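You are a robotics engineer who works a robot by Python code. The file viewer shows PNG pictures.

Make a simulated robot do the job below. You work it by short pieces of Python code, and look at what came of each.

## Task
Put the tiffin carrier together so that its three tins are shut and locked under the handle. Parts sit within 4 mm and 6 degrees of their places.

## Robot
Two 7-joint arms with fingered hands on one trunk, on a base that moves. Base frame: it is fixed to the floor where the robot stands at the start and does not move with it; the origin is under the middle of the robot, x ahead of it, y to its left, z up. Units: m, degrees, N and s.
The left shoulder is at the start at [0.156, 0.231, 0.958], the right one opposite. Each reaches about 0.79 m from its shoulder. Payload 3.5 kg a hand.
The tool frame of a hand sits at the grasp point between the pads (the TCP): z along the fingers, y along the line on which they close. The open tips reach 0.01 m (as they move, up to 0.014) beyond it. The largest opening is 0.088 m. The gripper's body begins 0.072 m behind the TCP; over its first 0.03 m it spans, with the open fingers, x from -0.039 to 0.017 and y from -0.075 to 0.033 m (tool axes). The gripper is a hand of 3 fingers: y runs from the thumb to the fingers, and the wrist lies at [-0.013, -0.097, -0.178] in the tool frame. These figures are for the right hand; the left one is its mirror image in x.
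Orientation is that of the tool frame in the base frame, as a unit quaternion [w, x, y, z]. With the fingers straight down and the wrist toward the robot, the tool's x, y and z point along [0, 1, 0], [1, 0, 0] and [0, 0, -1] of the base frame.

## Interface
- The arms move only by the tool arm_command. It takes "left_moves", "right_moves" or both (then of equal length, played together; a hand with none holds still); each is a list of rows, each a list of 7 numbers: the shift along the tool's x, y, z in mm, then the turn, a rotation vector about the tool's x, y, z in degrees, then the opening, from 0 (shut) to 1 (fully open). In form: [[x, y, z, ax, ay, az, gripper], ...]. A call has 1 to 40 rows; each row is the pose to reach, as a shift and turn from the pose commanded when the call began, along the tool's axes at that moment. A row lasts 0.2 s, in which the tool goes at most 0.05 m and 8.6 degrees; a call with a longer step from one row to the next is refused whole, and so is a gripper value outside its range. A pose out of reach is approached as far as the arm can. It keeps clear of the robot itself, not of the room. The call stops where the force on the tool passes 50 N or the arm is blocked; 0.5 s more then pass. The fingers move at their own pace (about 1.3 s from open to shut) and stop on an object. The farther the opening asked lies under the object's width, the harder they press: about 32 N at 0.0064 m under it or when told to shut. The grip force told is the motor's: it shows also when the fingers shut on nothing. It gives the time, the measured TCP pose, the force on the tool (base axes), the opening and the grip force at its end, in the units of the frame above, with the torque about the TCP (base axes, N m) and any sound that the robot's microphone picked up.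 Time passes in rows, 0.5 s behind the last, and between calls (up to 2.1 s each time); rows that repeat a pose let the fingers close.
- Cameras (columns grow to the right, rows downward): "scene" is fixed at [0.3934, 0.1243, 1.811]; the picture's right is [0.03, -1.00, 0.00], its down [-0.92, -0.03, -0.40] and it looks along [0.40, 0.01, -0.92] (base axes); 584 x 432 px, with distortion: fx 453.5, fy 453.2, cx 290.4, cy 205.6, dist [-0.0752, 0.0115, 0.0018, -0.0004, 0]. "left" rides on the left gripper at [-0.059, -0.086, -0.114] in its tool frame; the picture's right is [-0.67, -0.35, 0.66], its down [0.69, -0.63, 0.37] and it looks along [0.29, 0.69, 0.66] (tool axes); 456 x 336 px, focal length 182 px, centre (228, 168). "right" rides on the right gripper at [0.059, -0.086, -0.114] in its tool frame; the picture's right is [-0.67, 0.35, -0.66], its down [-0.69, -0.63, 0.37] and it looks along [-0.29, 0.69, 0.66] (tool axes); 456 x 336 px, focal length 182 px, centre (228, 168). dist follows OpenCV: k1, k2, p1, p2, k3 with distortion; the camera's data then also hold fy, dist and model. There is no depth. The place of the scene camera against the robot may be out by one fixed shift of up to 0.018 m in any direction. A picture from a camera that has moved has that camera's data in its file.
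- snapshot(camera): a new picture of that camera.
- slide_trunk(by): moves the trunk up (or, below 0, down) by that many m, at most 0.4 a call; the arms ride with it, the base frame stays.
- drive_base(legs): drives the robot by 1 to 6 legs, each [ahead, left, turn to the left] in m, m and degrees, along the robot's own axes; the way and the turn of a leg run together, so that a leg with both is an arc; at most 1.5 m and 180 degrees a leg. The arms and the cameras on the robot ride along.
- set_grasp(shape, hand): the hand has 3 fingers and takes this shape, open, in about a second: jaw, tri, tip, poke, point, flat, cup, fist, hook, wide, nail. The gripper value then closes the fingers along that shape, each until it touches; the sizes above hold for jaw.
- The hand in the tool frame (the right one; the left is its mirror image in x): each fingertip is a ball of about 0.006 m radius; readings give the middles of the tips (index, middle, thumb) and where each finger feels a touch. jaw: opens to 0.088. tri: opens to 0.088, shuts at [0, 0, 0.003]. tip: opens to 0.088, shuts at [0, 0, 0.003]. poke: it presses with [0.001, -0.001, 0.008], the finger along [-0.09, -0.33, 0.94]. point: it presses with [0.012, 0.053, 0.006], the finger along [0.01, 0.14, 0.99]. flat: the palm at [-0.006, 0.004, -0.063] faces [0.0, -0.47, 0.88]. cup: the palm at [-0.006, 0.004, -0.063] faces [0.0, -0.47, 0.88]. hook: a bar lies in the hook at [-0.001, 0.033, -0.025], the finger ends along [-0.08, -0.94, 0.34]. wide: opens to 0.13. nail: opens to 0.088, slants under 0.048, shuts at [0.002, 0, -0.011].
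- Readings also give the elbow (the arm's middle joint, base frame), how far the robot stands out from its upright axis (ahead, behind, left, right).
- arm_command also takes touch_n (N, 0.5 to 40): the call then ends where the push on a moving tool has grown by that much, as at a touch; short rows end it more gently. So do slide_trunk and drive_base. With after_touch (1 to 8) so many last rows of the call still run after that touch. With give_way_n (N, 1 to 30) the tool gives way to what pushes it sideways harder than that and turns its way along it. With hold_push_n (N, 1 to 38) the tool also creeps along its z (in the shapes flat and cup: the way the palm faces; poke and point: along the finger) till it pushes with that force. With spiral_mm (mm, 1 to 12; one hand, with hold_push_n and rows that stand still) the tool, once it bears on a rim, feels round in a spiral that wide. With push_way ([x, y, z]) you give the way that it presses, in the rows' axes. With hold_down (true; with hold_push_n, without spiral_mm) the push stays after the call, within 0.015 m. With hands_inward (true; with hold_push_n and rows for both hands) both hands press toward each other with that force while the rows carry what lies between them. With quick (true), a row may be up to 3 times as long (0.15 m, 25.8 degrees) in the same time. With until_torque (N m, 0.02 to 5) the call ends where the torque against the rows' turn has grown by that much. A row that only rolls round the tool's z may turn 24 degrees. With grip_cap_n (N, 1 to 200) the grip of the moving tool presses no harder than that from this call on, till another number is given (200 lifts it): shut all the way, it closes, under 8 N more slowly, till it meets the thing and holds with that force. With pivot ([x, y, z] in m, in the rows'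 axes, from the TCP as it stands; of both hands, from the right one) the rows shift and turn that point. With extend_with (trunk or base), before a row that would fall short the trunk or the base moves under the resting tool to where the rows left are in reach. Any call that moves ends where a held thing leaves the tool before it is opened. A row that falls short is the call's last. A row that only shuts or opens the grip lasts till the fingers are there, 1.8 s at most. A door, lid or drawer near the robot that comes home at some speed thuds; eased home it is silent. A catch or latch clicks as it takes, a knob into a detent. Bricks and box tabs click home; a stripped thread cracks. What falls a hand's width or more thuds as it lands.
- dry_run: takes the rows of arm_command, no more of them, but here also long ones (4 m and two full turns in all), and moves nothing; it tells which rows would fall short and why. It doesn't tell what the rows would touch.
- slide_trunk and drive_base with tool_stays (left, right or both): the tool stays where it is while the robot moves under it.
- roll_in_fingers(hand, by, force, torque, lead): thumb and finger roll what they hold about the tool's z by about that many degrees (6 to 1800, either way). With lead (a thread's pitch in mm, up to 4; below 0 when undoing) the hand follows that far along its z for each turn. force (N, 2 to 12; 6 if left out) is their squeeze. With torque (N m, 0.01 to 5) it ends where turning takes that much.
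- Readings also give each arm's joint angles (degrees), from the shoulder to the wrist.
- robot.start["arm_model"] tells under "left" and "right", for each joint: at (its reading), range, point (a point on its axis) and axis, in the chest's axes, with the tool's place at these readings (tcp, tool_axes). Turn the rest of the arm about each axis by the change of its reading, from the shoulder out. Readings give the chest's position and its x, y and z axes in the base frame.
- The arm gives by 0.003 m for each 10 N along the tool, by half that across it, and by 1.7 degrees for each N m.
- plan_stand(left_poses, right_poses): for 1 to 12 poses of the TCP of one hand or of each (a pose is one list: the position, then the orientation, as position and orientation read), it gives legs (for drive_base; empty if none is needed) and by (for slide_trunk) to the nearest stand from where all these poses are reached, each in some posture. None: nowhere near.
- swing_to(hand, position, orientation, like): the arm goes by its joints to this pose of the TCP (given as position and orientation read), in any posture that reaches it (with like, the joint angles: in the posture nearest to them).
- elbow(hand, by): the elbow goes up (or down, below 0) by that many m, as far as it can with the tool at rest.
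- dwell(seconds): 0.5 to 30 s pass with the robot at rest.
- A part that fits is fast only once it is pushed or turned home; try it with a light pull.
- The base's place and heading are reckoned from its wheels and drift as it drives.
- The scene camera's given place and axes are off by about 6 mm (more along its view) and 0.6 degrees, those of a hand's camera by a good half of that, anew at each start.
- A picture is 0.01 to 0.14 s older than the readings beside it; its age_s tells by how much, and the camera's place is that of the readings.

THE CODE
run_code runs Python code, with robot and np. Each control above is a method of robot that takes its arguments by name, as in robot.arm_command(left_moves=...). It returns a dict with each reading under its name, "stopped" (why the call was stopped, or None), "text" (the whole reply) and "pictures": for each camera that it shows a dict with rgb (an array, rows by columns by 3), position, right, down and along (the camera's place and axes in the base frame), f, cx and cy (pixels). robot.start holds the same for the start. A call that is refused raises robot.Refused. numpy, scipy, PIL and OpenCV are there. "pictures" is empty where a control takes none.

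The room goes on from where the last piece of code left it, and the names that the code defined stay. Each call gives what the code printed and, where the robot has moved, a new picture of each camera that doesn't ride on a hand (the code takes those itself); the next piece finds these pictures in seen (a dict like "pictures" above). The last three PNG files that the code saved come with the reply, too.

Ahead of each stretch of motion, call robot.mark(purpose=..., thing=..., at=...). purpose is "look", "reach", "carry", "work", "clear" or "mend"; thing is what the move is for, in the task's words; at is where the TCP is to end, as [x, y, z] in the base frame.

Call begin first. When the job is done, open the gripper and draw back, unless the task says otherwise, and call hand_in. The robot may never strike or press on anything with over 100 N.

Request:
begin()

```text
The code runs in /workdir/runs/start0.
time_s: 0.0
left_position: [0.4504, 0.3267, 1.1041]
left_orientation: [0.0, 0.707, 0.707, -0.001]
left_contact_force: [0.1, -0.1, 0.2]
left_ft_torque: [0.01, 0.0, -0.03]
left_finger_gap: 0.0874
left_grasp_force: 0.1
left_shape: jaw
left_fingertips: [[-0.0048, 0.0491, 0.0011], [0.009, 0.0495, 0.0027], [0.0, -0.0496, 0.001]]
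left_joint angles: [123.3, 98.7, -35.8, 107.5, 160.5, -146.1, 101.9]
left_elbow: [0.2475, 0.4977, 1.0678]
right_position: [0.4266, -0.0592, 1.2065]
right_orientation: [-0.001, 0.707, 0.707, 0.0]
right_contact_force: [0.3, 0.1, 0.0]
right_ft_torque: [0.03, -0.03, 0.01]
right_finger_gap: 0.0875
right_grasp_force: 0.1
right_shape: jaw
right_fingertips: [[0.005, 0.0492, 0.0025], [-0.009, 0.0503, 0.0033], [0.0, -0.0497, 0.0007]]
right_joint angles: [170.1, 54.6, -73.4, 83.5, -130.7, 146.2, -169.8]
right_elbow: [0.2964, -0.3062, 1.2201]
trunk travel left (down, up): [-0.054, 0.4]
robot x, y, heading: [-0.0016, 0.0003, 0.1]
stands out: [0.514, 0.246, 0.568, 0.377]
chest position: [0.0971, 0.0009, 0.9531]
chest axes: [[0.912, -0.0004, -0.4102], [0.0, 1.0, -0.001], [0.4102, 0.0009, 0.912]]
at 0 s; pictures: scene
```

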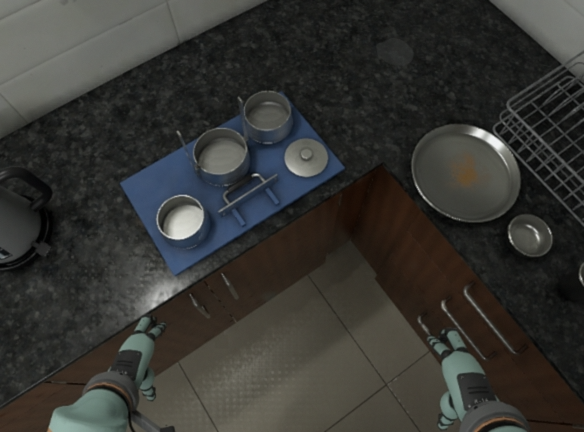

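```python
import cv2, json
from PIL import Image
print(robot.start.keys())
p=robot.start['pictures']
for k,v in p.items():
    print(k,{a:(b if a!='rgb' else b.shape) for a,b in v.items()})
print(robot.start['arm_model'])
im=p['scene']['rgb']
def crop(im,x0,y0,x1,y1,s,name):
    c=cv2.resize(np.ascontiguousarray(im[y0:y1,x0:x1]),None,fx=s,fy=s,interpolation=cv2.INTER_CUBIC)
    Image.fromarray(c).save(name)
crop(im,110,70,360,290,5,'a.png')
l=robot.snapshot(camera='left'); r=robot.snapshot(camera='right')
print(l.keys())
for n,s in (('left',l),('right',r)):
    q=s['pictures'][n]
    print({a:(b if a!='rgb' else b.shape) for a,b in q.items()})
    crop(q['rgb'],0,0,456,336,2,n+'.png')
```

```text
dict_keys(['stopped', 'text', 'time_s', 'left_position', 'left_orientation', 'left_contact_force', 'left_ft_torque', 'left_finger_gap', 'left_grasp_force', 'left_shape', 'left_fingertips', 'left_joint angles', 'left_elbow', 'right_position', 'right_orientation', 'right_contact_force', 'right_ft_torque', 'right_finger_gap', 'right_grasp_force', 'right_shape', 'right_fingertips', 'right_joint angles', 'right_elbow', 'trunk travel left (down, up)', 'robot x, y, heading', 'stands out', 'chest position', 'chest axes', 'pictures', 'arm_model'])
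scene {'position': array([0.3934, 0.1243, 1.811 ]), 'right': array([ 0.0272, -0.9996,  0.    ]), 'down': array([-0.9179, -0.025 , -0.3961]), 'along': array([ 0.396 ,  0.0108, -0.9182]), 'f': 453.5, 'cx': 290.4, 'cy': 205.6, 'fy': 453.2, 'dist': array([-0.0752,  0.0115,  0.0018, -0.0004,  0.    ]), 'model': 'radial', 'age_s': 0.063, 'rgb': (432, 584, 3)}
right {'position': array([ 3.4030e-01, -1.2000e-03,  1.3188e+00]), 'right': array([ 0.3502, -0.6691,  0.6555]), 'down': array([-0.6302, -0.6861, -0.3636]), 'along': array([ 0.693 , -0.2858, -0.662 ]), 'f': 181.7, 'cx': 228.0, 'cy': 168.0, 'age_s': 0.042, 'rgb': (336, 456, 3)}
left {'position': array([0.3658, 0.2688, 1.2168]), 'right': array([-0.3484, -0.6711, -0.6543]), 'down': array([-0.6312,  0.6841, -0.3655]), 'along': array([ 0.6929,  0.2857, -0.662 ]), 'f': 181.7, 'cx': 228.0, 'cy': 168.0, 'age_s': 0.04, 'rgb': (336, 456, 3)}
{'left': {'at': [123.26, 98.73, -35.83, 107.46, 160.48, -146.08, 101.88], 'range': [[-66.0, 170.0], [-23.0, 147.0], [-147.0, 147.0], [2.0, 144.0], [-164.0, 164.0], [-164.0, 164.0], [-172.0, 172.0]], 'point': [[0.0355, 0.172, 0.0001], [0.052, 0.2303, 0.0297], [0.0629, 0.3135, 0.0632], [0.0895, 0.4967, 0.1681], [0.0929, 0.4606, 0.2569], [0.0925, 0.3369, 0.4069], [0.1408, 0.337, 0.3805]], 'axis': [[0.0017, -0.9551, -0.2964], [-0.5518, -0.2481, 0.7962], [-0.121, -0.9208, -0.3708], [0.992, -0.0988, -0.0785], [0.0023, 0.6362, -0.7715], [-0.845, 0.1775, -0.5045], [-0.878, -0.0011, 0.4787]], 'slides': [False, False, False, False, False, False, False], 'tcp': [0.2542, 0.3244, 0.2849], 'tool_axes': [[-0.0011, 1.0, 0.0003], [0.9107, 0.0009, 0.4131], [0.4131, 0.0008, -0.9107]]}, 'right': {'at': [170.12, 54.61, -73.35, 83.49, -130.67, 146.23, -169.83], 'range': [[-66.0, 170.0], [-23.0, 147.0], [-147.0, 147.0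], [2.0, 144.0], [-164.0, 164.0], [-164.0, 164.0], [-172.0, 172.0]], 'point': [[0.0357, -0.174, -0.0002], [0.0389, -0.2297, 0.0375], [0.0509, -0.2614, 0.1213], [0.0735, -0.3089, 0.3274], [0.0625, -0.2428, 0.3961], [0.0298, -0.0747, 0.488], [0.0781, -0.0746, 0.4617]], 'axis': [[-0.0009, -0.9556, 0.2946], [0.9859, -0.0501, -0.1596], [0.1323, -0.3502, 0.9273], [-0.9739, -0.22, 0.0559], [-0.1682, 0.8649, 0.4729], [0.3653, 0.8531, -0.3726], [0.8778, 0.0012, -0.479]], 'slides': [False, False, False, False, False, False, False], 'tcp': [0.1914, -0.0617, 0.366], 'tool_axes': [[-0.0006, 1.0, 0.0013], [0.9108, 0.0, 0.4128], [0.4128, 0.0014, -0.9108]]}}
dict_keys(['stopped', 'text', 'taken', 'pictures'])
{'position': array([0.3658, 0.2688, 1.2168]), 'right': array([-0.3484, -0.6711, -0.6543]), 'down': array([-0.6312,  0.6841, -0.3655]), 'along': array([ 0.6929,  0.2857, -0.662 ]), 'f': 181.7, 'cx': 228.0, 'cy': 168.0, 'age_s': 0.04, 'rgb': (336, 456, 3)}
{'position': array([ 3.4030e-01, -1.2000e-03,  1.3188e+00]), 'right': array([ 0.3502, -0.6691,  0.6555]), 'down': array([-0.6302, -0.6861, -0.3636]), 'along': array([ 0.693 , -0.2858, -0.662 ]), 'f': 181.7, 'cx': 228.0, 'cy': 168.0, 'age_s': 0.042, 'rgb': (336, 456, 3)}
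at 0 s; pictures: a.png, left.png, right.png
```

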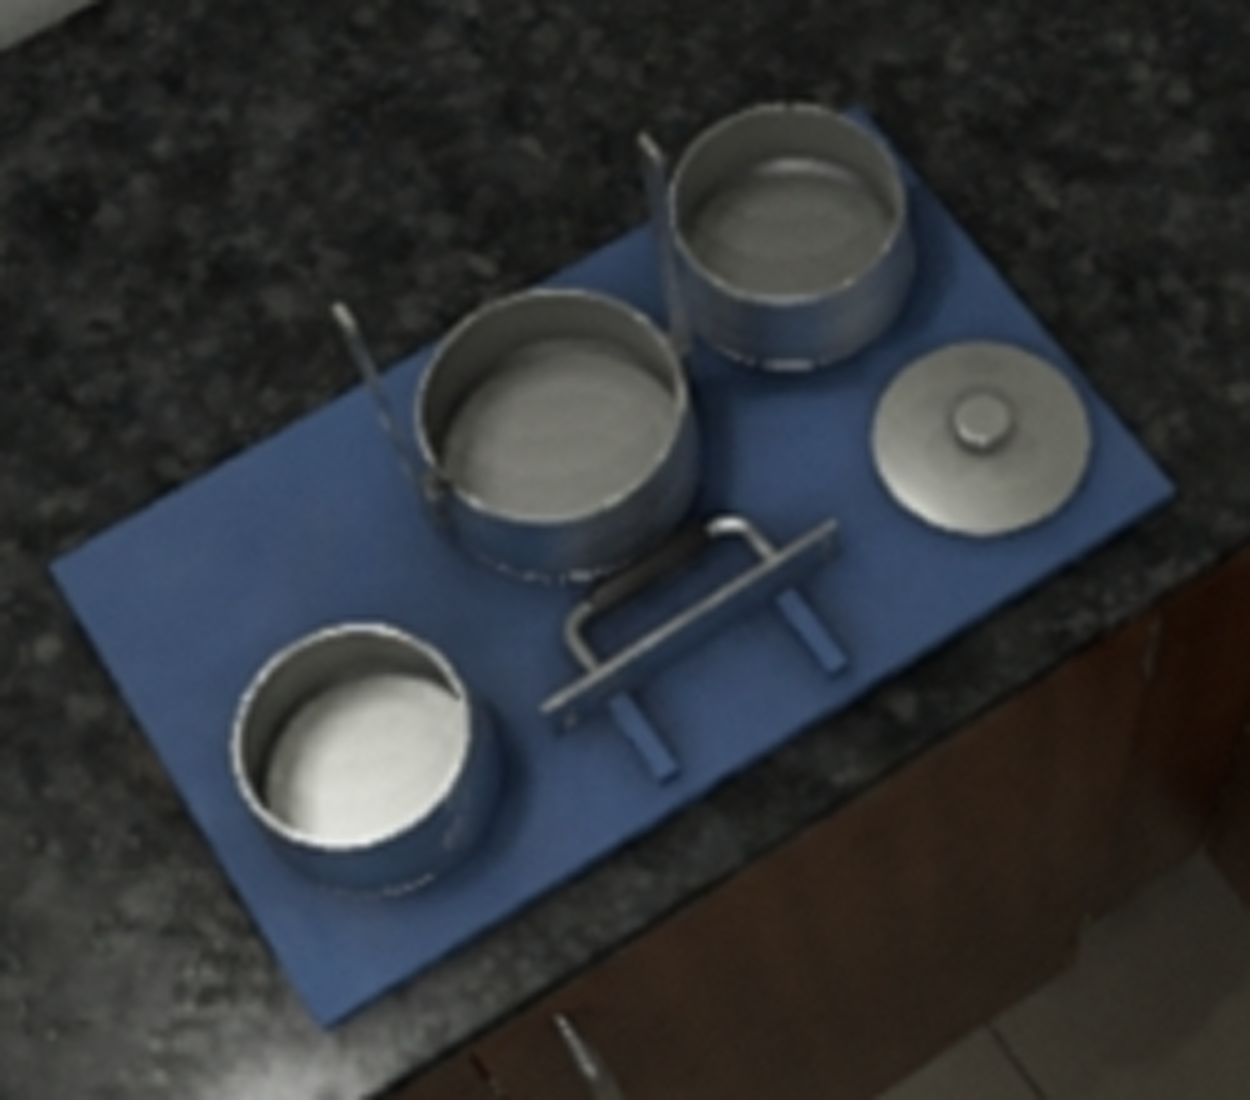

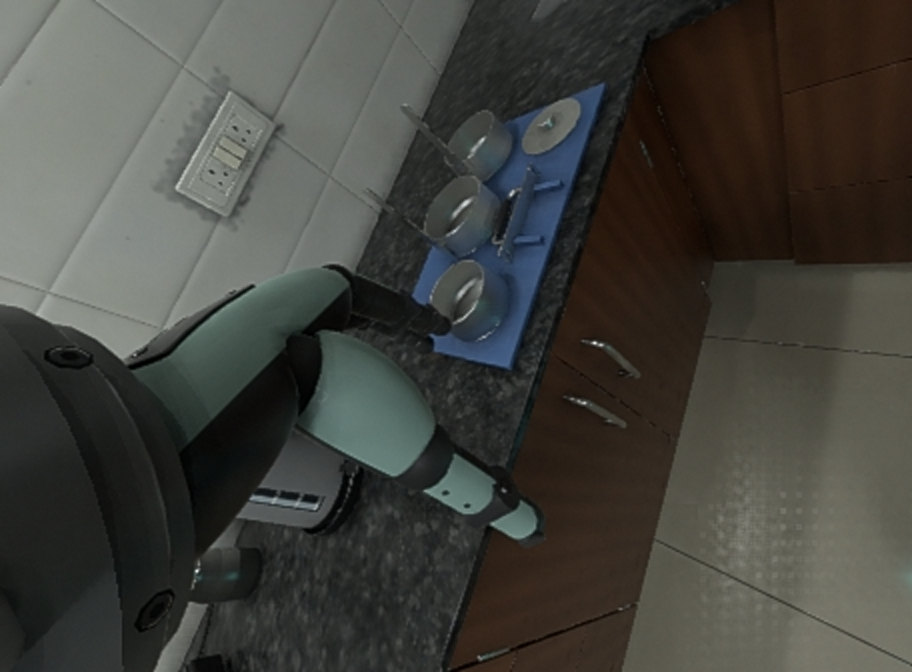

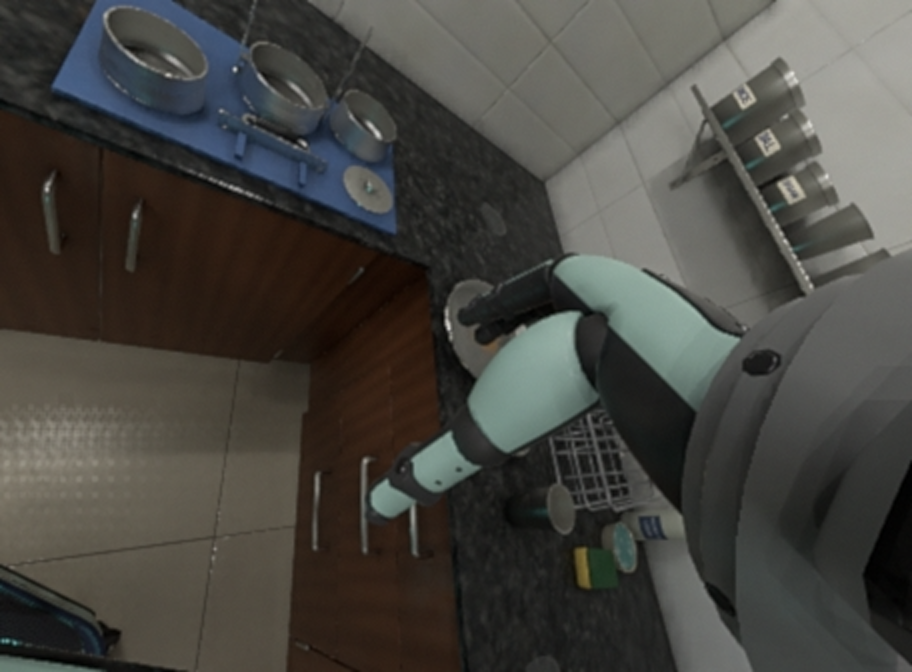

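```python
def avg(cam,n=8):
    ims=[];q=None
    for i in range(n):
        q=robot.snapshot(camera=cam)['pictures'][cam]; ims.append(q['rgb'].astype(np.float32))
    q=dict(q); q['sd']=float(np.std(ims,0).mean()); q['rgb']=np.mean(ims,0)
    return q
def crop(im,x0,y0,x1,y1,s,name,gain=1.0,gamma=1.0,grid=0):
    c=cv2.resize(np.ascontiguousarray(im[y0:y1,x0:x1]).astype(np.float32),None,fx=s,fy=s,interpolation=cv2.INTER_LANCZOS4)
    c=(255*np.clip(c*gain/255,0,1)**gamma).astype(np.uint8)
    if grid:
        for x in range((x0//grid+1)*grid,x1,grid):
            X=int((x-x0+.5)*s); cv2.line(c,(X,0),(X,8),(255,255,0),1); cv2.putText(c,str(x),(X-12,20),0,0.4,(255,255,0),1)
        for y in range((y0//grid+1)*grid,y1,grid):
            Y=int((y-y0+.5)*s); cv2.line(c,(0,Y),(8,Y),(255,255,0),1); cv2.putText(c,str(y),(10,Y+4),0,0.4,(255,255,0),1)
    Image.fromarray(c).save(name)
    return c
S0=avg('scene');L0=avg('left');R0=avg('right')
print(S0['sd'],L0['sd'],R0['sd'])
crop(S0['rgb'],165,85,305,235,8,'a.png',1.3,0.8,10)
crop(L0['rgb'],175,35,310,190,8,'left.png',1.3,0.8,10)
crop(R0['rgb'],20,0,210,125,7,'right.png',1.3,0.8,10)
```

```text
0.6911174058914185 1.8572359085083008 2.4153690338134766
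at 0 s; pictures: a.png, left.png, right.png
```

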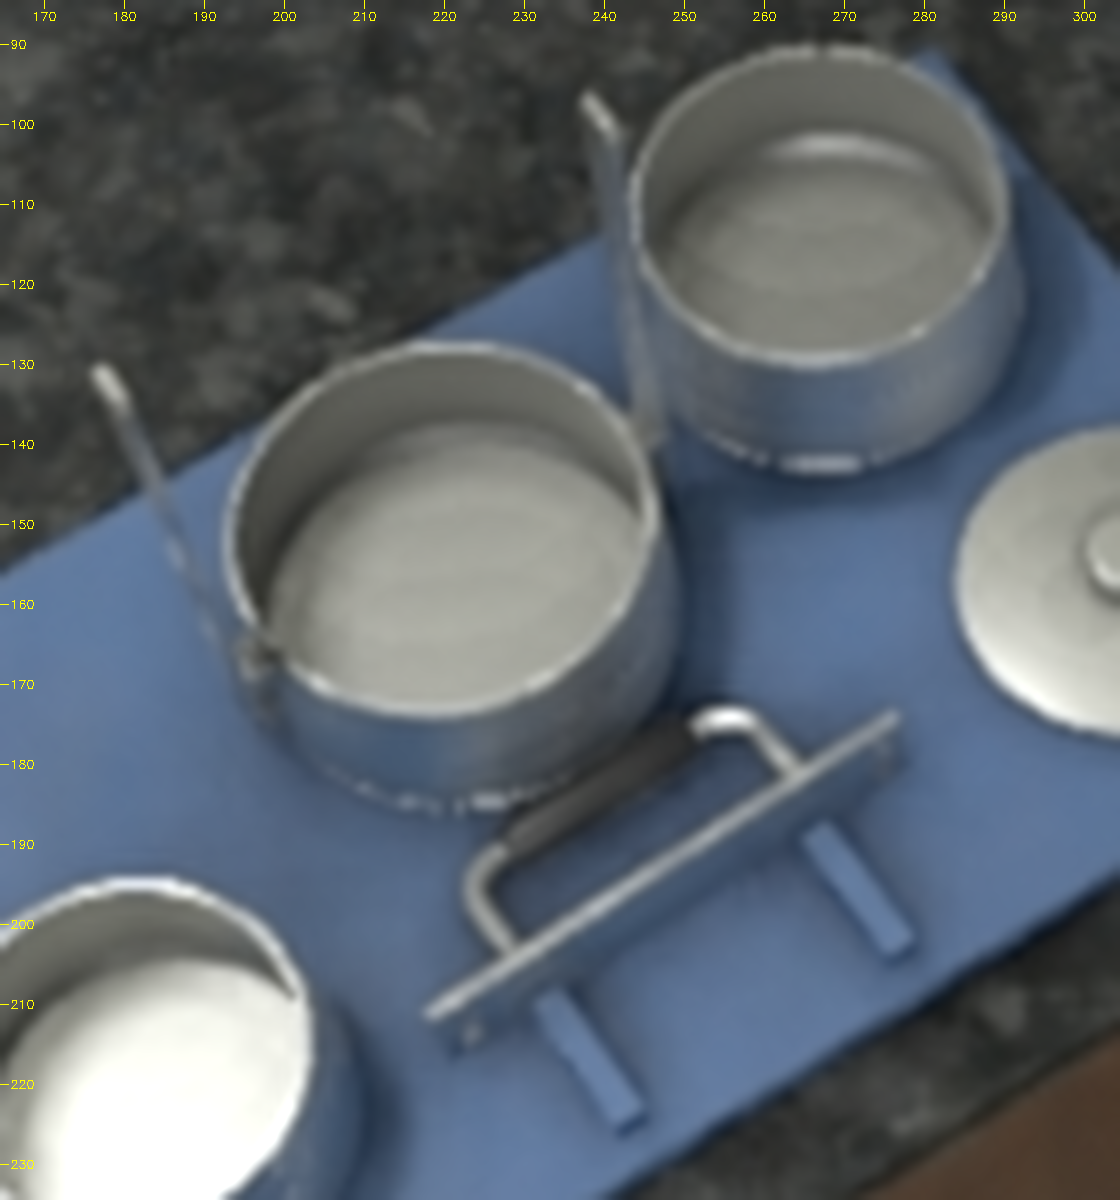

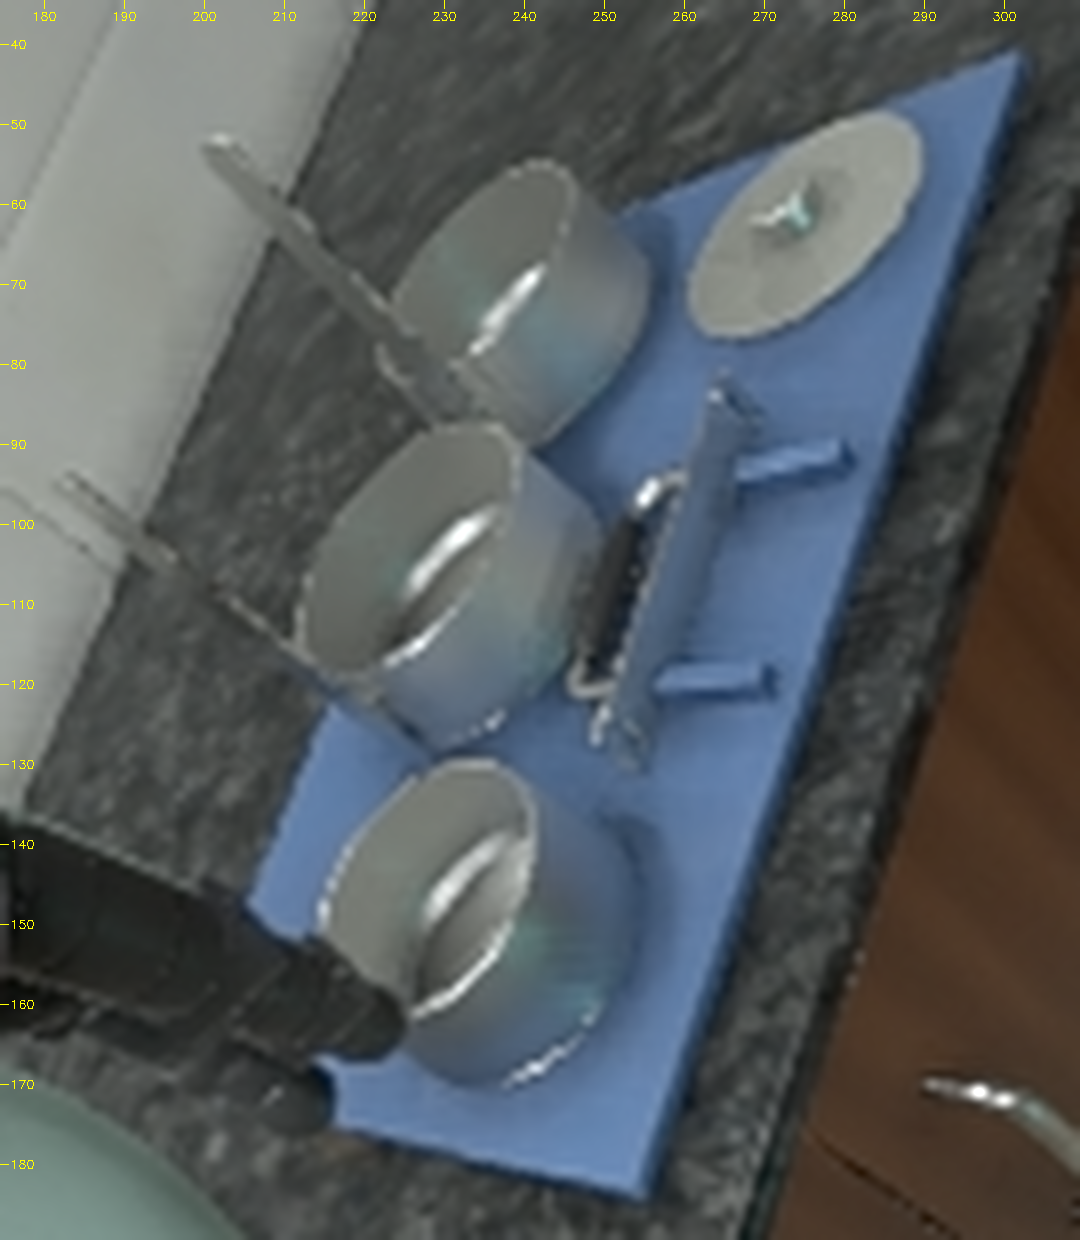

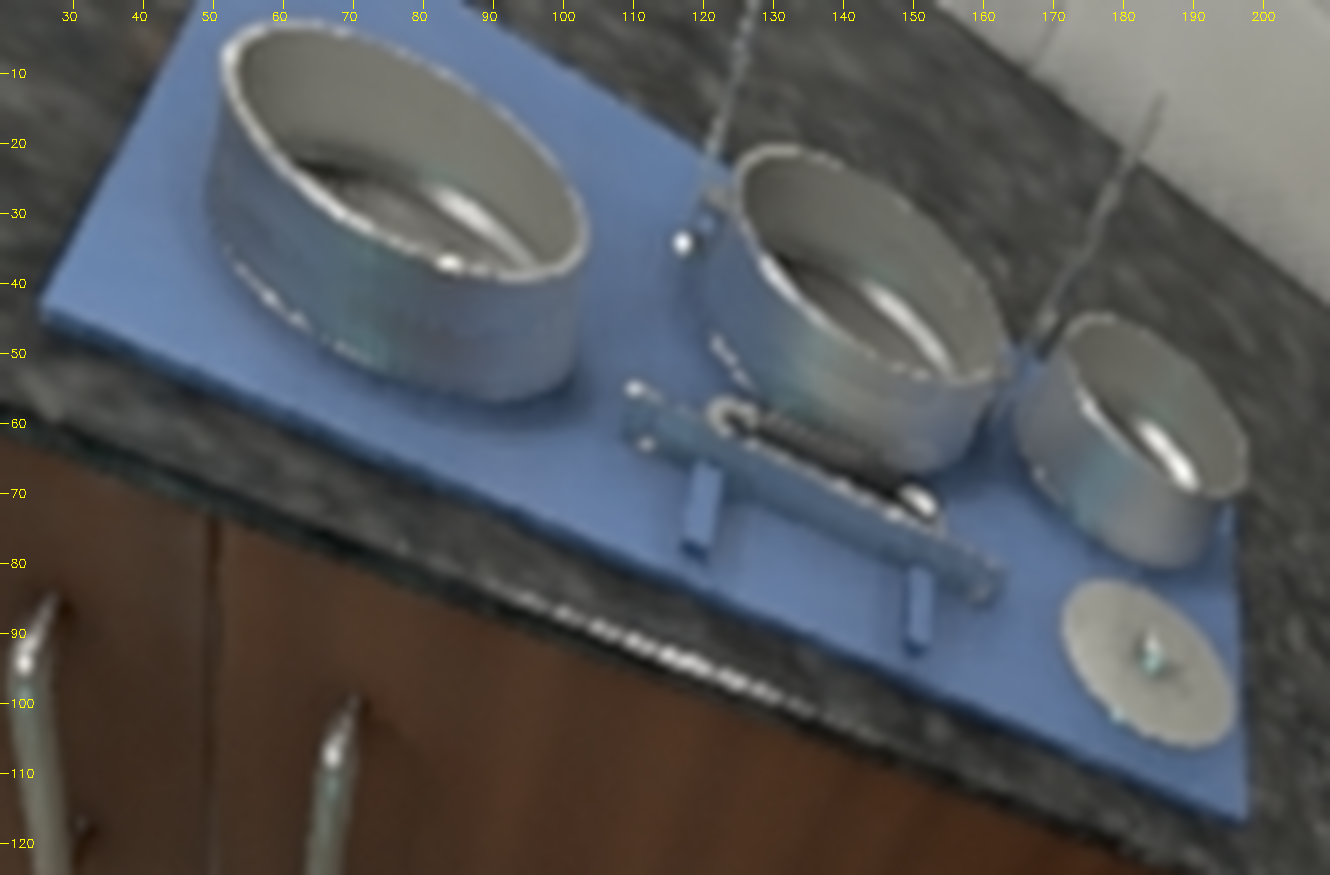

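```python
from scipy.spatial.transform import Rotation as Rot
from scipy.optimize import least_squares
np.set_printoptions(precision=4,suppress=True,linewidth=160)
def proj(c,P):
    P=np.atleast_2d(P)-np.array(c['position'])
    x=P@np.array(c['right']);y=P@np.array(c['down']);z=P@np.array(c['along'])
    x=x/z;y=y/z
    if 'dist' in c:
        k1,k2,p1,p2,k3=c['dist'];r2=x*x+y*y;f=1+k1*r2+k2*r2**2+k3*r2**3
        x,y=x*f+2*p1*x*y+p2*(r2+2*x*x),y*f+p1*(r2+2*y*y)+2*p2*x*y
    return np.stack([c['f']*x+c['cx'],c.get('fy',c['f'])*y+c['cy']],-1)
def ray(c,uv):
    x=(uv[0]-c['cx'])/c['f'];y=(uv[1]-c['cy'])/c.get('fy',c['f'])
    if 'dist' in c:
        x,y=cv2.undistortPoints(np.array([[[x,y]]],float),np.eye(3),np.array(c['dist']))[0,0]
    d=x*np.array(c['right'])+y*np.array(c['down'])+np.array(c['along'])
    return np.array(c['position']),d/np.linalg.norm(d)
def onz(c,uv,z):
    o,d=ray(c,uv);return o+d*(z-o[2])/d[2]
def tri(obs):
    A=np.zeros((3,3));b=np.zeros(3)
    for c,uv in obs:
        o,d=ray(c,uv);M=np.eye(3)-np.outer(d,d);A+=M;b+=M@o
    P=np.linalg.solve(A,b)
    return P,[np.round(proj(c,P)[0]-uv,1).tolist() for c,uv in obs]
def px(x0,y0,s): return lambda X,Y:np.array([x0+X/s-.5,y0+Y/s-.5])
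a5=px(110,70,5);a8=px(165,85,8);l8=px(175,35,8);r7=px(20,0,7)
pts={'matFL':[(S0,a5(327,1025)),(L0,l8(641,1192)),(R0,r7(40,303))],
'matFR':[(S0,a5(1176,487)),(L0,l8(1018,50)),(R0,r7(1247,815))],
'upL':[(S0,a8(102,372)),(L0,l8(68,478))],
'upR':[(S0,a8(592,98)),(L0,l8(213,143)),(R0,r7(1162,95))],
'knob':[(S0,a5(981,420)),(L0,l8(780,208)),(R0,r7(1155,645))],
'pegL':[(S0,a8(630,1115)),(L0,l8(765,675)),(R0,r7(697,540))],
'pegR':[(S0,a8(900,942)),(L0,l8(838,450)),(R0,r7(918,640))],
'plateL':[(S0,a8(428,1015)),(L0,l8(596,742)),(R0,r7(630,385))],
'plateR':[(S0,a8(897,714)),(L0,l8(716,385)),(R0,r7(1003,570))],
'bailL':[(S0,a8(478,880)),(L0,l8(578,683)),(R0,r7(722,408))],
'bailR':[(S0,a8(735,717)),(L0,l8(648,490)),(R0,r7(918,497))],
}
for k,o in pts.items():
    print(k,*tri(o), tri(o[1:])[0] if len(o)>2 else '')
```

```text
matFL [0.6394 0.3821 0.8506] [[0.2, -0.8], [0.1, -0.4], [-1.6, -0.1]] [0.6441 0.3849 0.8453]
matFR [0.9135 0.0116 0.8482] [[-1.6, -0.0], [-0.1, -0.6], [0.4, 0.8]] [0.9101 0.0143 0.8505]
upL [0.881  0.3597 1.0428] [[2.2, 0.2], [-1.2, 1.0]] 
upR [0.9653 0.2454 1.0439] [[0.9, 0.6], [-0.9, 0.6], [0.4, 0.4]] [0.9568 0.2432 1.0464]
knob [0.9355 0.1058 0.8667] [[-1.4, 0.6], [-0.1, 0.0], [0.9, 0.6]] [0.9268 0.108  0.8717]
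pegL [0.7569 0.2404 0.8611] [[-0.1, -0.6], [-0.0, -0.6], [-0.8, 0.3]] [0.7615 0.2414 0.8574]
pegR [0.8116 0.1675 0.8603] [[-0.5, -0.3], [0.2, -0.4], [-0.2, 0.3]] [0.8137 0.1681 0.8588]
plateL [0.7793 0.2967 0.8759] [[0.1, -0.5], [0.1, -0.2], [-0.6, 0.0]] [0.783  0.2977 0.8731]
plateR [0.879  0.1728 0.8709] [[-1.4, -0.1], [0.5, -0.4], [0.3, 0.3]] [0.8798 0.1745 0.8704]
bailL [0.827  0.2884 0.8615] [[0.2, -0.1], [0.3, 0.2], [-0.0, -0.4]] [0.8277 0.2883 0.861 ]
bailR [0.8777 0.2193 0.8647] [[-0.9, 0.7], [-0.5, -0.1], [0.8, 0.7]] [0.8701 0.2194 0.8696]
at 0 s; pictures: none, as the robot has not moved
```

```python
S0=avg('scene',16);L0=avg('left',24);R0=avg('right',24)
crop(S0['rgb'],205,160,290,235,14,'a.png',1.6,0.9,10)
crop(L0['rgb'],235,72,290,138,18,'left.png',1.6,0.9,10)
crop(R0['rgb'],100,45,170,100,18,'right.png',1.6,0.9,10)
for n,uv in dict(corner=(384,166),e1=(0,408),e2=(584,400),e3=(175,296),wall1=(0,138),wall2=(265,0),kettle=(25,235),plate=(466,172)).items():
    print(n,onz(S0,uv,0.845))
for n,uv in dict(BL=a5(50,568),BR=a5(860,105),FL=a5(327,1025),FR=a5(1176,487)).items():
    print(n,onz(S0,uv,0.85))
```

```text
corner [ 0.9208 -0.0881  0.845 ]
e1 [0.3503 0.7092 0.845 ]
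e2 [ 0.3969 -0.4729  0.845 ]
e3 [0.5917 0.3779 0.845 ]
wall1 [0.98   0.8864 0.845 ]
wall2 [1.469  0.2284 0.845 ]
kettle [0.7199 0.7474 0.845 ]
plate [ 0.9108 -0.2881  0.845 ]
BL [0.8555 0.5445 0.85  ]
BR [1.1345 0.1677 0.85  ]
FL [0.6377 0.3826 0.85  ]
FR [0.9127 0.008  0.85  ]
at 0 s; pictures: a.png, left.png, right.png
```

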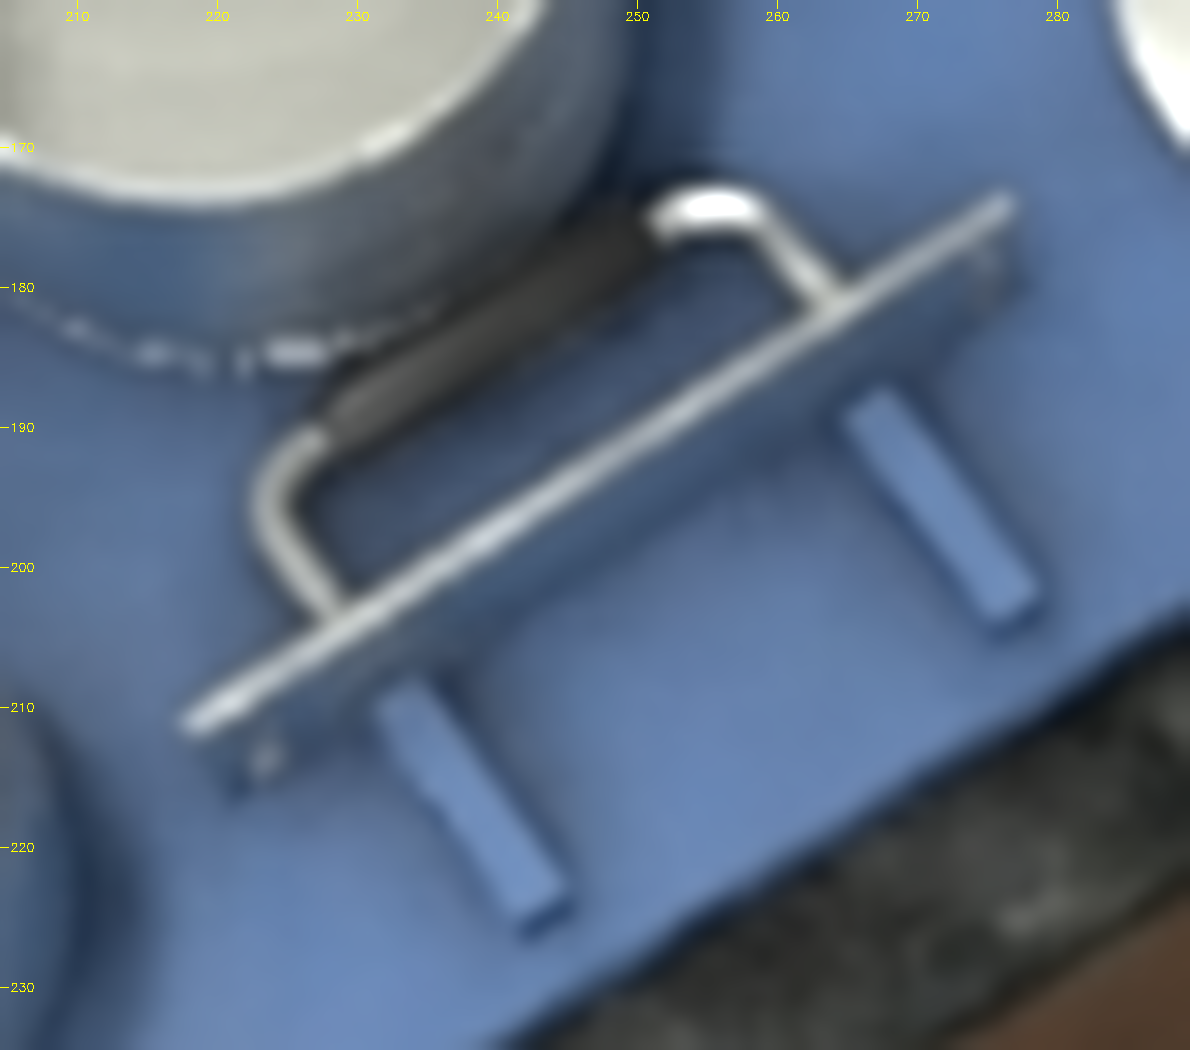

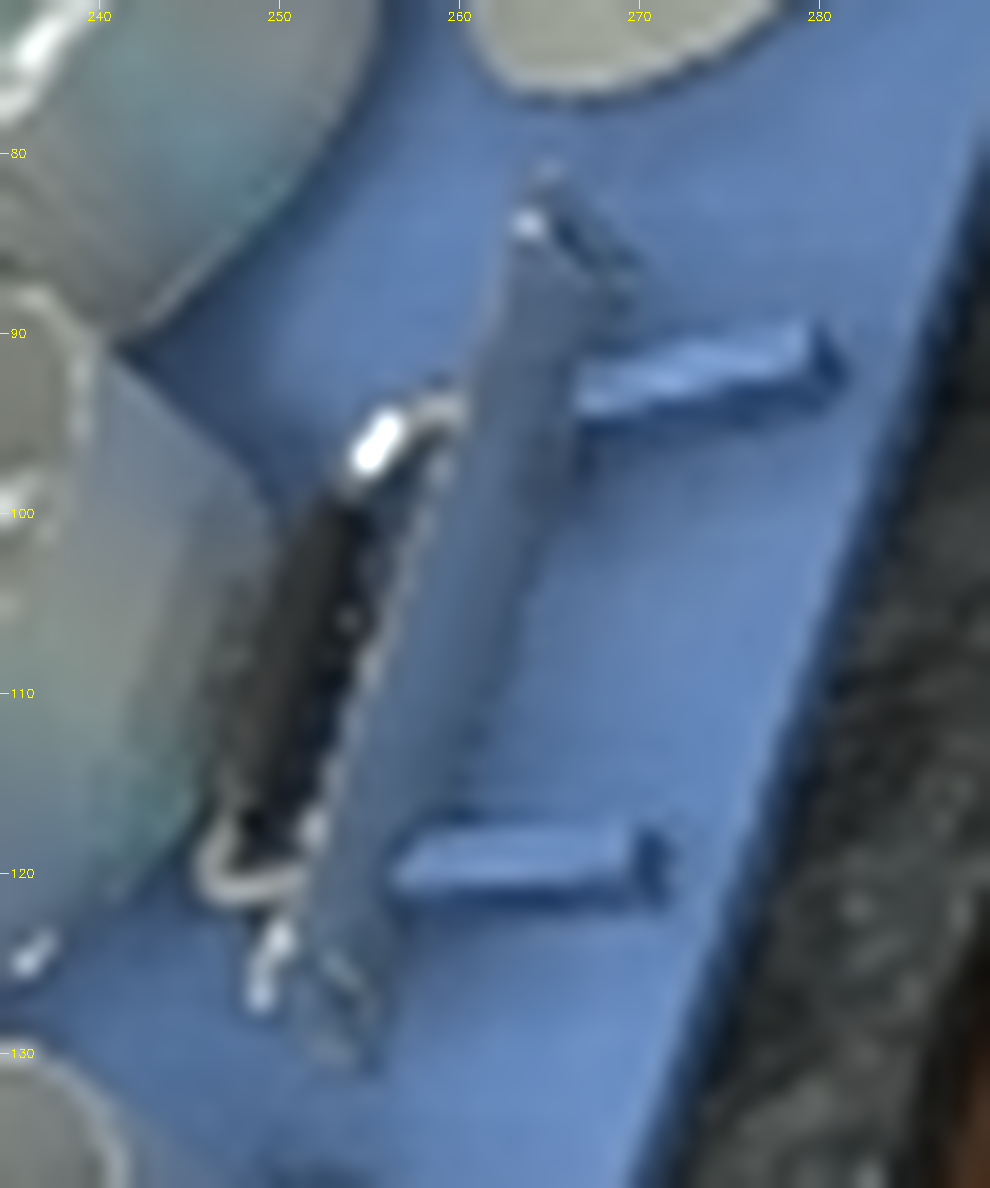

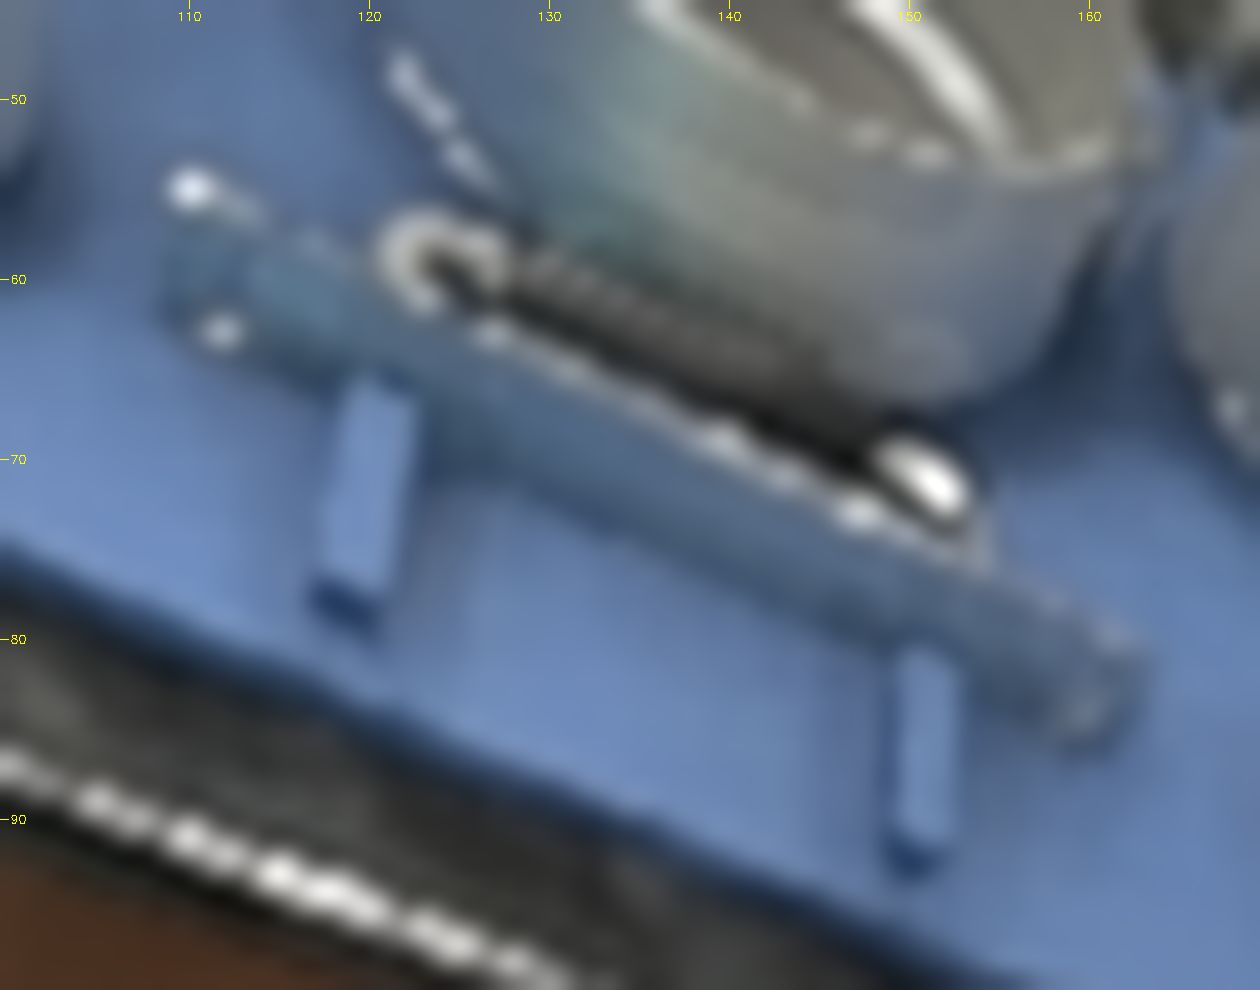

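```python
from scipy.ndimage import map_coordinates, gaussian_filter
def circ(c,r,n=72):
    t=np.linspace(0,2*np.pi,n,endpoint=False)
    return np.stack([c[0]+r*np.cos(t),c[1]+r*np.sin(t),np.full(n,c[2])],1)
def circres(cam,uvs,c,r):
    out=[]
    P=proj(cam,circ(c,r,720))
    for uv in uvs:
        d=np.linalg.norm(P-uv,axis=1);i=d.argmin()
        t=P[(i+1)%720]-P[i-1];t/=np.linalg.norm(t);n=np.array([-t[1],t[0]])
        out.append((uv-P[i])@n)
    return np.array(out)
rims={
'base':[(S0,[a8(*p) for p in [(229,540),(260,440),(340,372),(440,347),(540,365),(620,425),(653,510),(625,600),(540,680),(430,711),(320,688),(250,625)]]),
        (L0,[l8(*p) for p in [(300,610),(340,520),(410,450),(480,424),(518,465),(495,560),(440,630),(390,660),(335,672)]]),
        (R0,[r7(*p) for p in [(738,190),(780,150),(860,178),(940,245),(1000,330),(990,372),(930,376),(850,345),(775,275)]])],
'tinL':[(S0,[a5(*p) for p in [(235,748),(265,672),(310,637),(362,626),(420,645),(460,690),(468,735),(440,800),(390,838),(340,847),(285,832),(248,795)]]),
        (L0,[l8(*p) for p in [(323,912),(360,835),(420,782),(480,762),(525,790),(530,860),(495,945),(440,1002)]]),
        (R0,[r7(*p) for p in [(228,62),(260,28),(320,24),(420,55),(520,125),(585,220),(565,268),(510,277),(450,264),(340,212),(260,130)]])],
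'tinR':[(S0,[a8(*p) for p in [(635,205),(665,125),(735,70),(820,50),(910,68),(975,125),(1003,205),(975,285),(910,338),(815,360),(720,335),(655,275)]]),
        (L0,[l8(*p) for p in [(380,345),(410,270),(470,200),(540,162),(572,190),(555,255),(510,315),(450,370)]]),
        (R0,[r7(*p) for p in [(1065,340),(1100,316),(1160,340),(1220,400),(1246,460),(1225,495),(1170,480),(1090,405)]])],
'lid':[(S0,[a5(*p) for p in [(872,440),(895,378),(935,349),(982,341),(1040,358),(1078,395),(1091,440),(1070,495),(1025,528),(980,535),(925,520),(885,480)]]),
        (L0,[l8(*p) for p in [(688,285),(715,215),(790,148),(875,112),(921,150),(895,225),(820,300),(735,337)]]),
        (R0,[r7(*p) for p in [(1062,625),(1080,588),(1120,580),(1180,610),(1225,670),(1232,720),(1195,746),(1130,728),(1080,680)]])]}
init={'base':[0.92,0.30,0.91,0.06],'tinL':[0.75,0.39,0.91,0.055],'tinR':[1.03,0.19,0.91,0.055],'lid':[0.93,0.1,0.86,0.05]}
for k,o in rims.items():
    s=least_squares(lambda x:np.concatenate([circres(c,u,x[:3],x[3]) for c,u in o]),init[k],diff_step=1e-3)
    print(k,s.x,np.std(s.fun))
    for c,u in o:
        s2=least_squares(lambda x:circres(c,u,[x[0],x[1],s.x[2]],x[2]),[s.x[0],s.x[1],s.x[3]],diff_step=1e-3)
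        print('   ',s2.x,np.std(s2.fun))
crop(S0['rgb'],145,180,220,260,14,'a.png',1.2,0.9,10)
crop(S0['rgb'],230,80,340,185,11,'b.png',1.3,0.9,10)
crop(S0['rgb'],168,120,258,195,13,'c.png',1.5,0.9,10)
```

```text
base [0.9197 0.3018 0.9048 0.0603] 0.5069660893895227
    [0.9194 0.3027 0.0609] 0.21447729845354452
    [0.9194 0.3    0.0595] 0.2966066158610399
    [0.92   0.3004 0.0585] 0.3773854500521719
tinL [0.753  0.3707 0.9084 0.0498] 1.027706934555296
    [0.7507 0.3725 0.0507] 0.2548155519787215
    [0.7538 0.3718 0.0492] 0.19404668655681415
    [0.7565 0.3687 0.0494] 0.24822036265797237
tinR [1.0348 0.1986 0.9036 0.0557] 0.2398676095643509
    [1.035  0.1983 0.0557] 0.20306114650099644
    [1.0343 0.1982 0.0557] 0.13712097707020704
    [1.0343 0.2003 0.0554] 0.12359643488972201
lid [0.9348 0.1028 0.8556 0.0527] 0.38871950610943323
    [0.9348 0.1019 0.053 ] 0.17683043768260584
    [0.9347 0.104  0.0518] 0.2006838830559413
    [0.9347 0.105  0.0519] 0.2901301231386883
at 0 s; pictures: a.png, b.png, c.png
```

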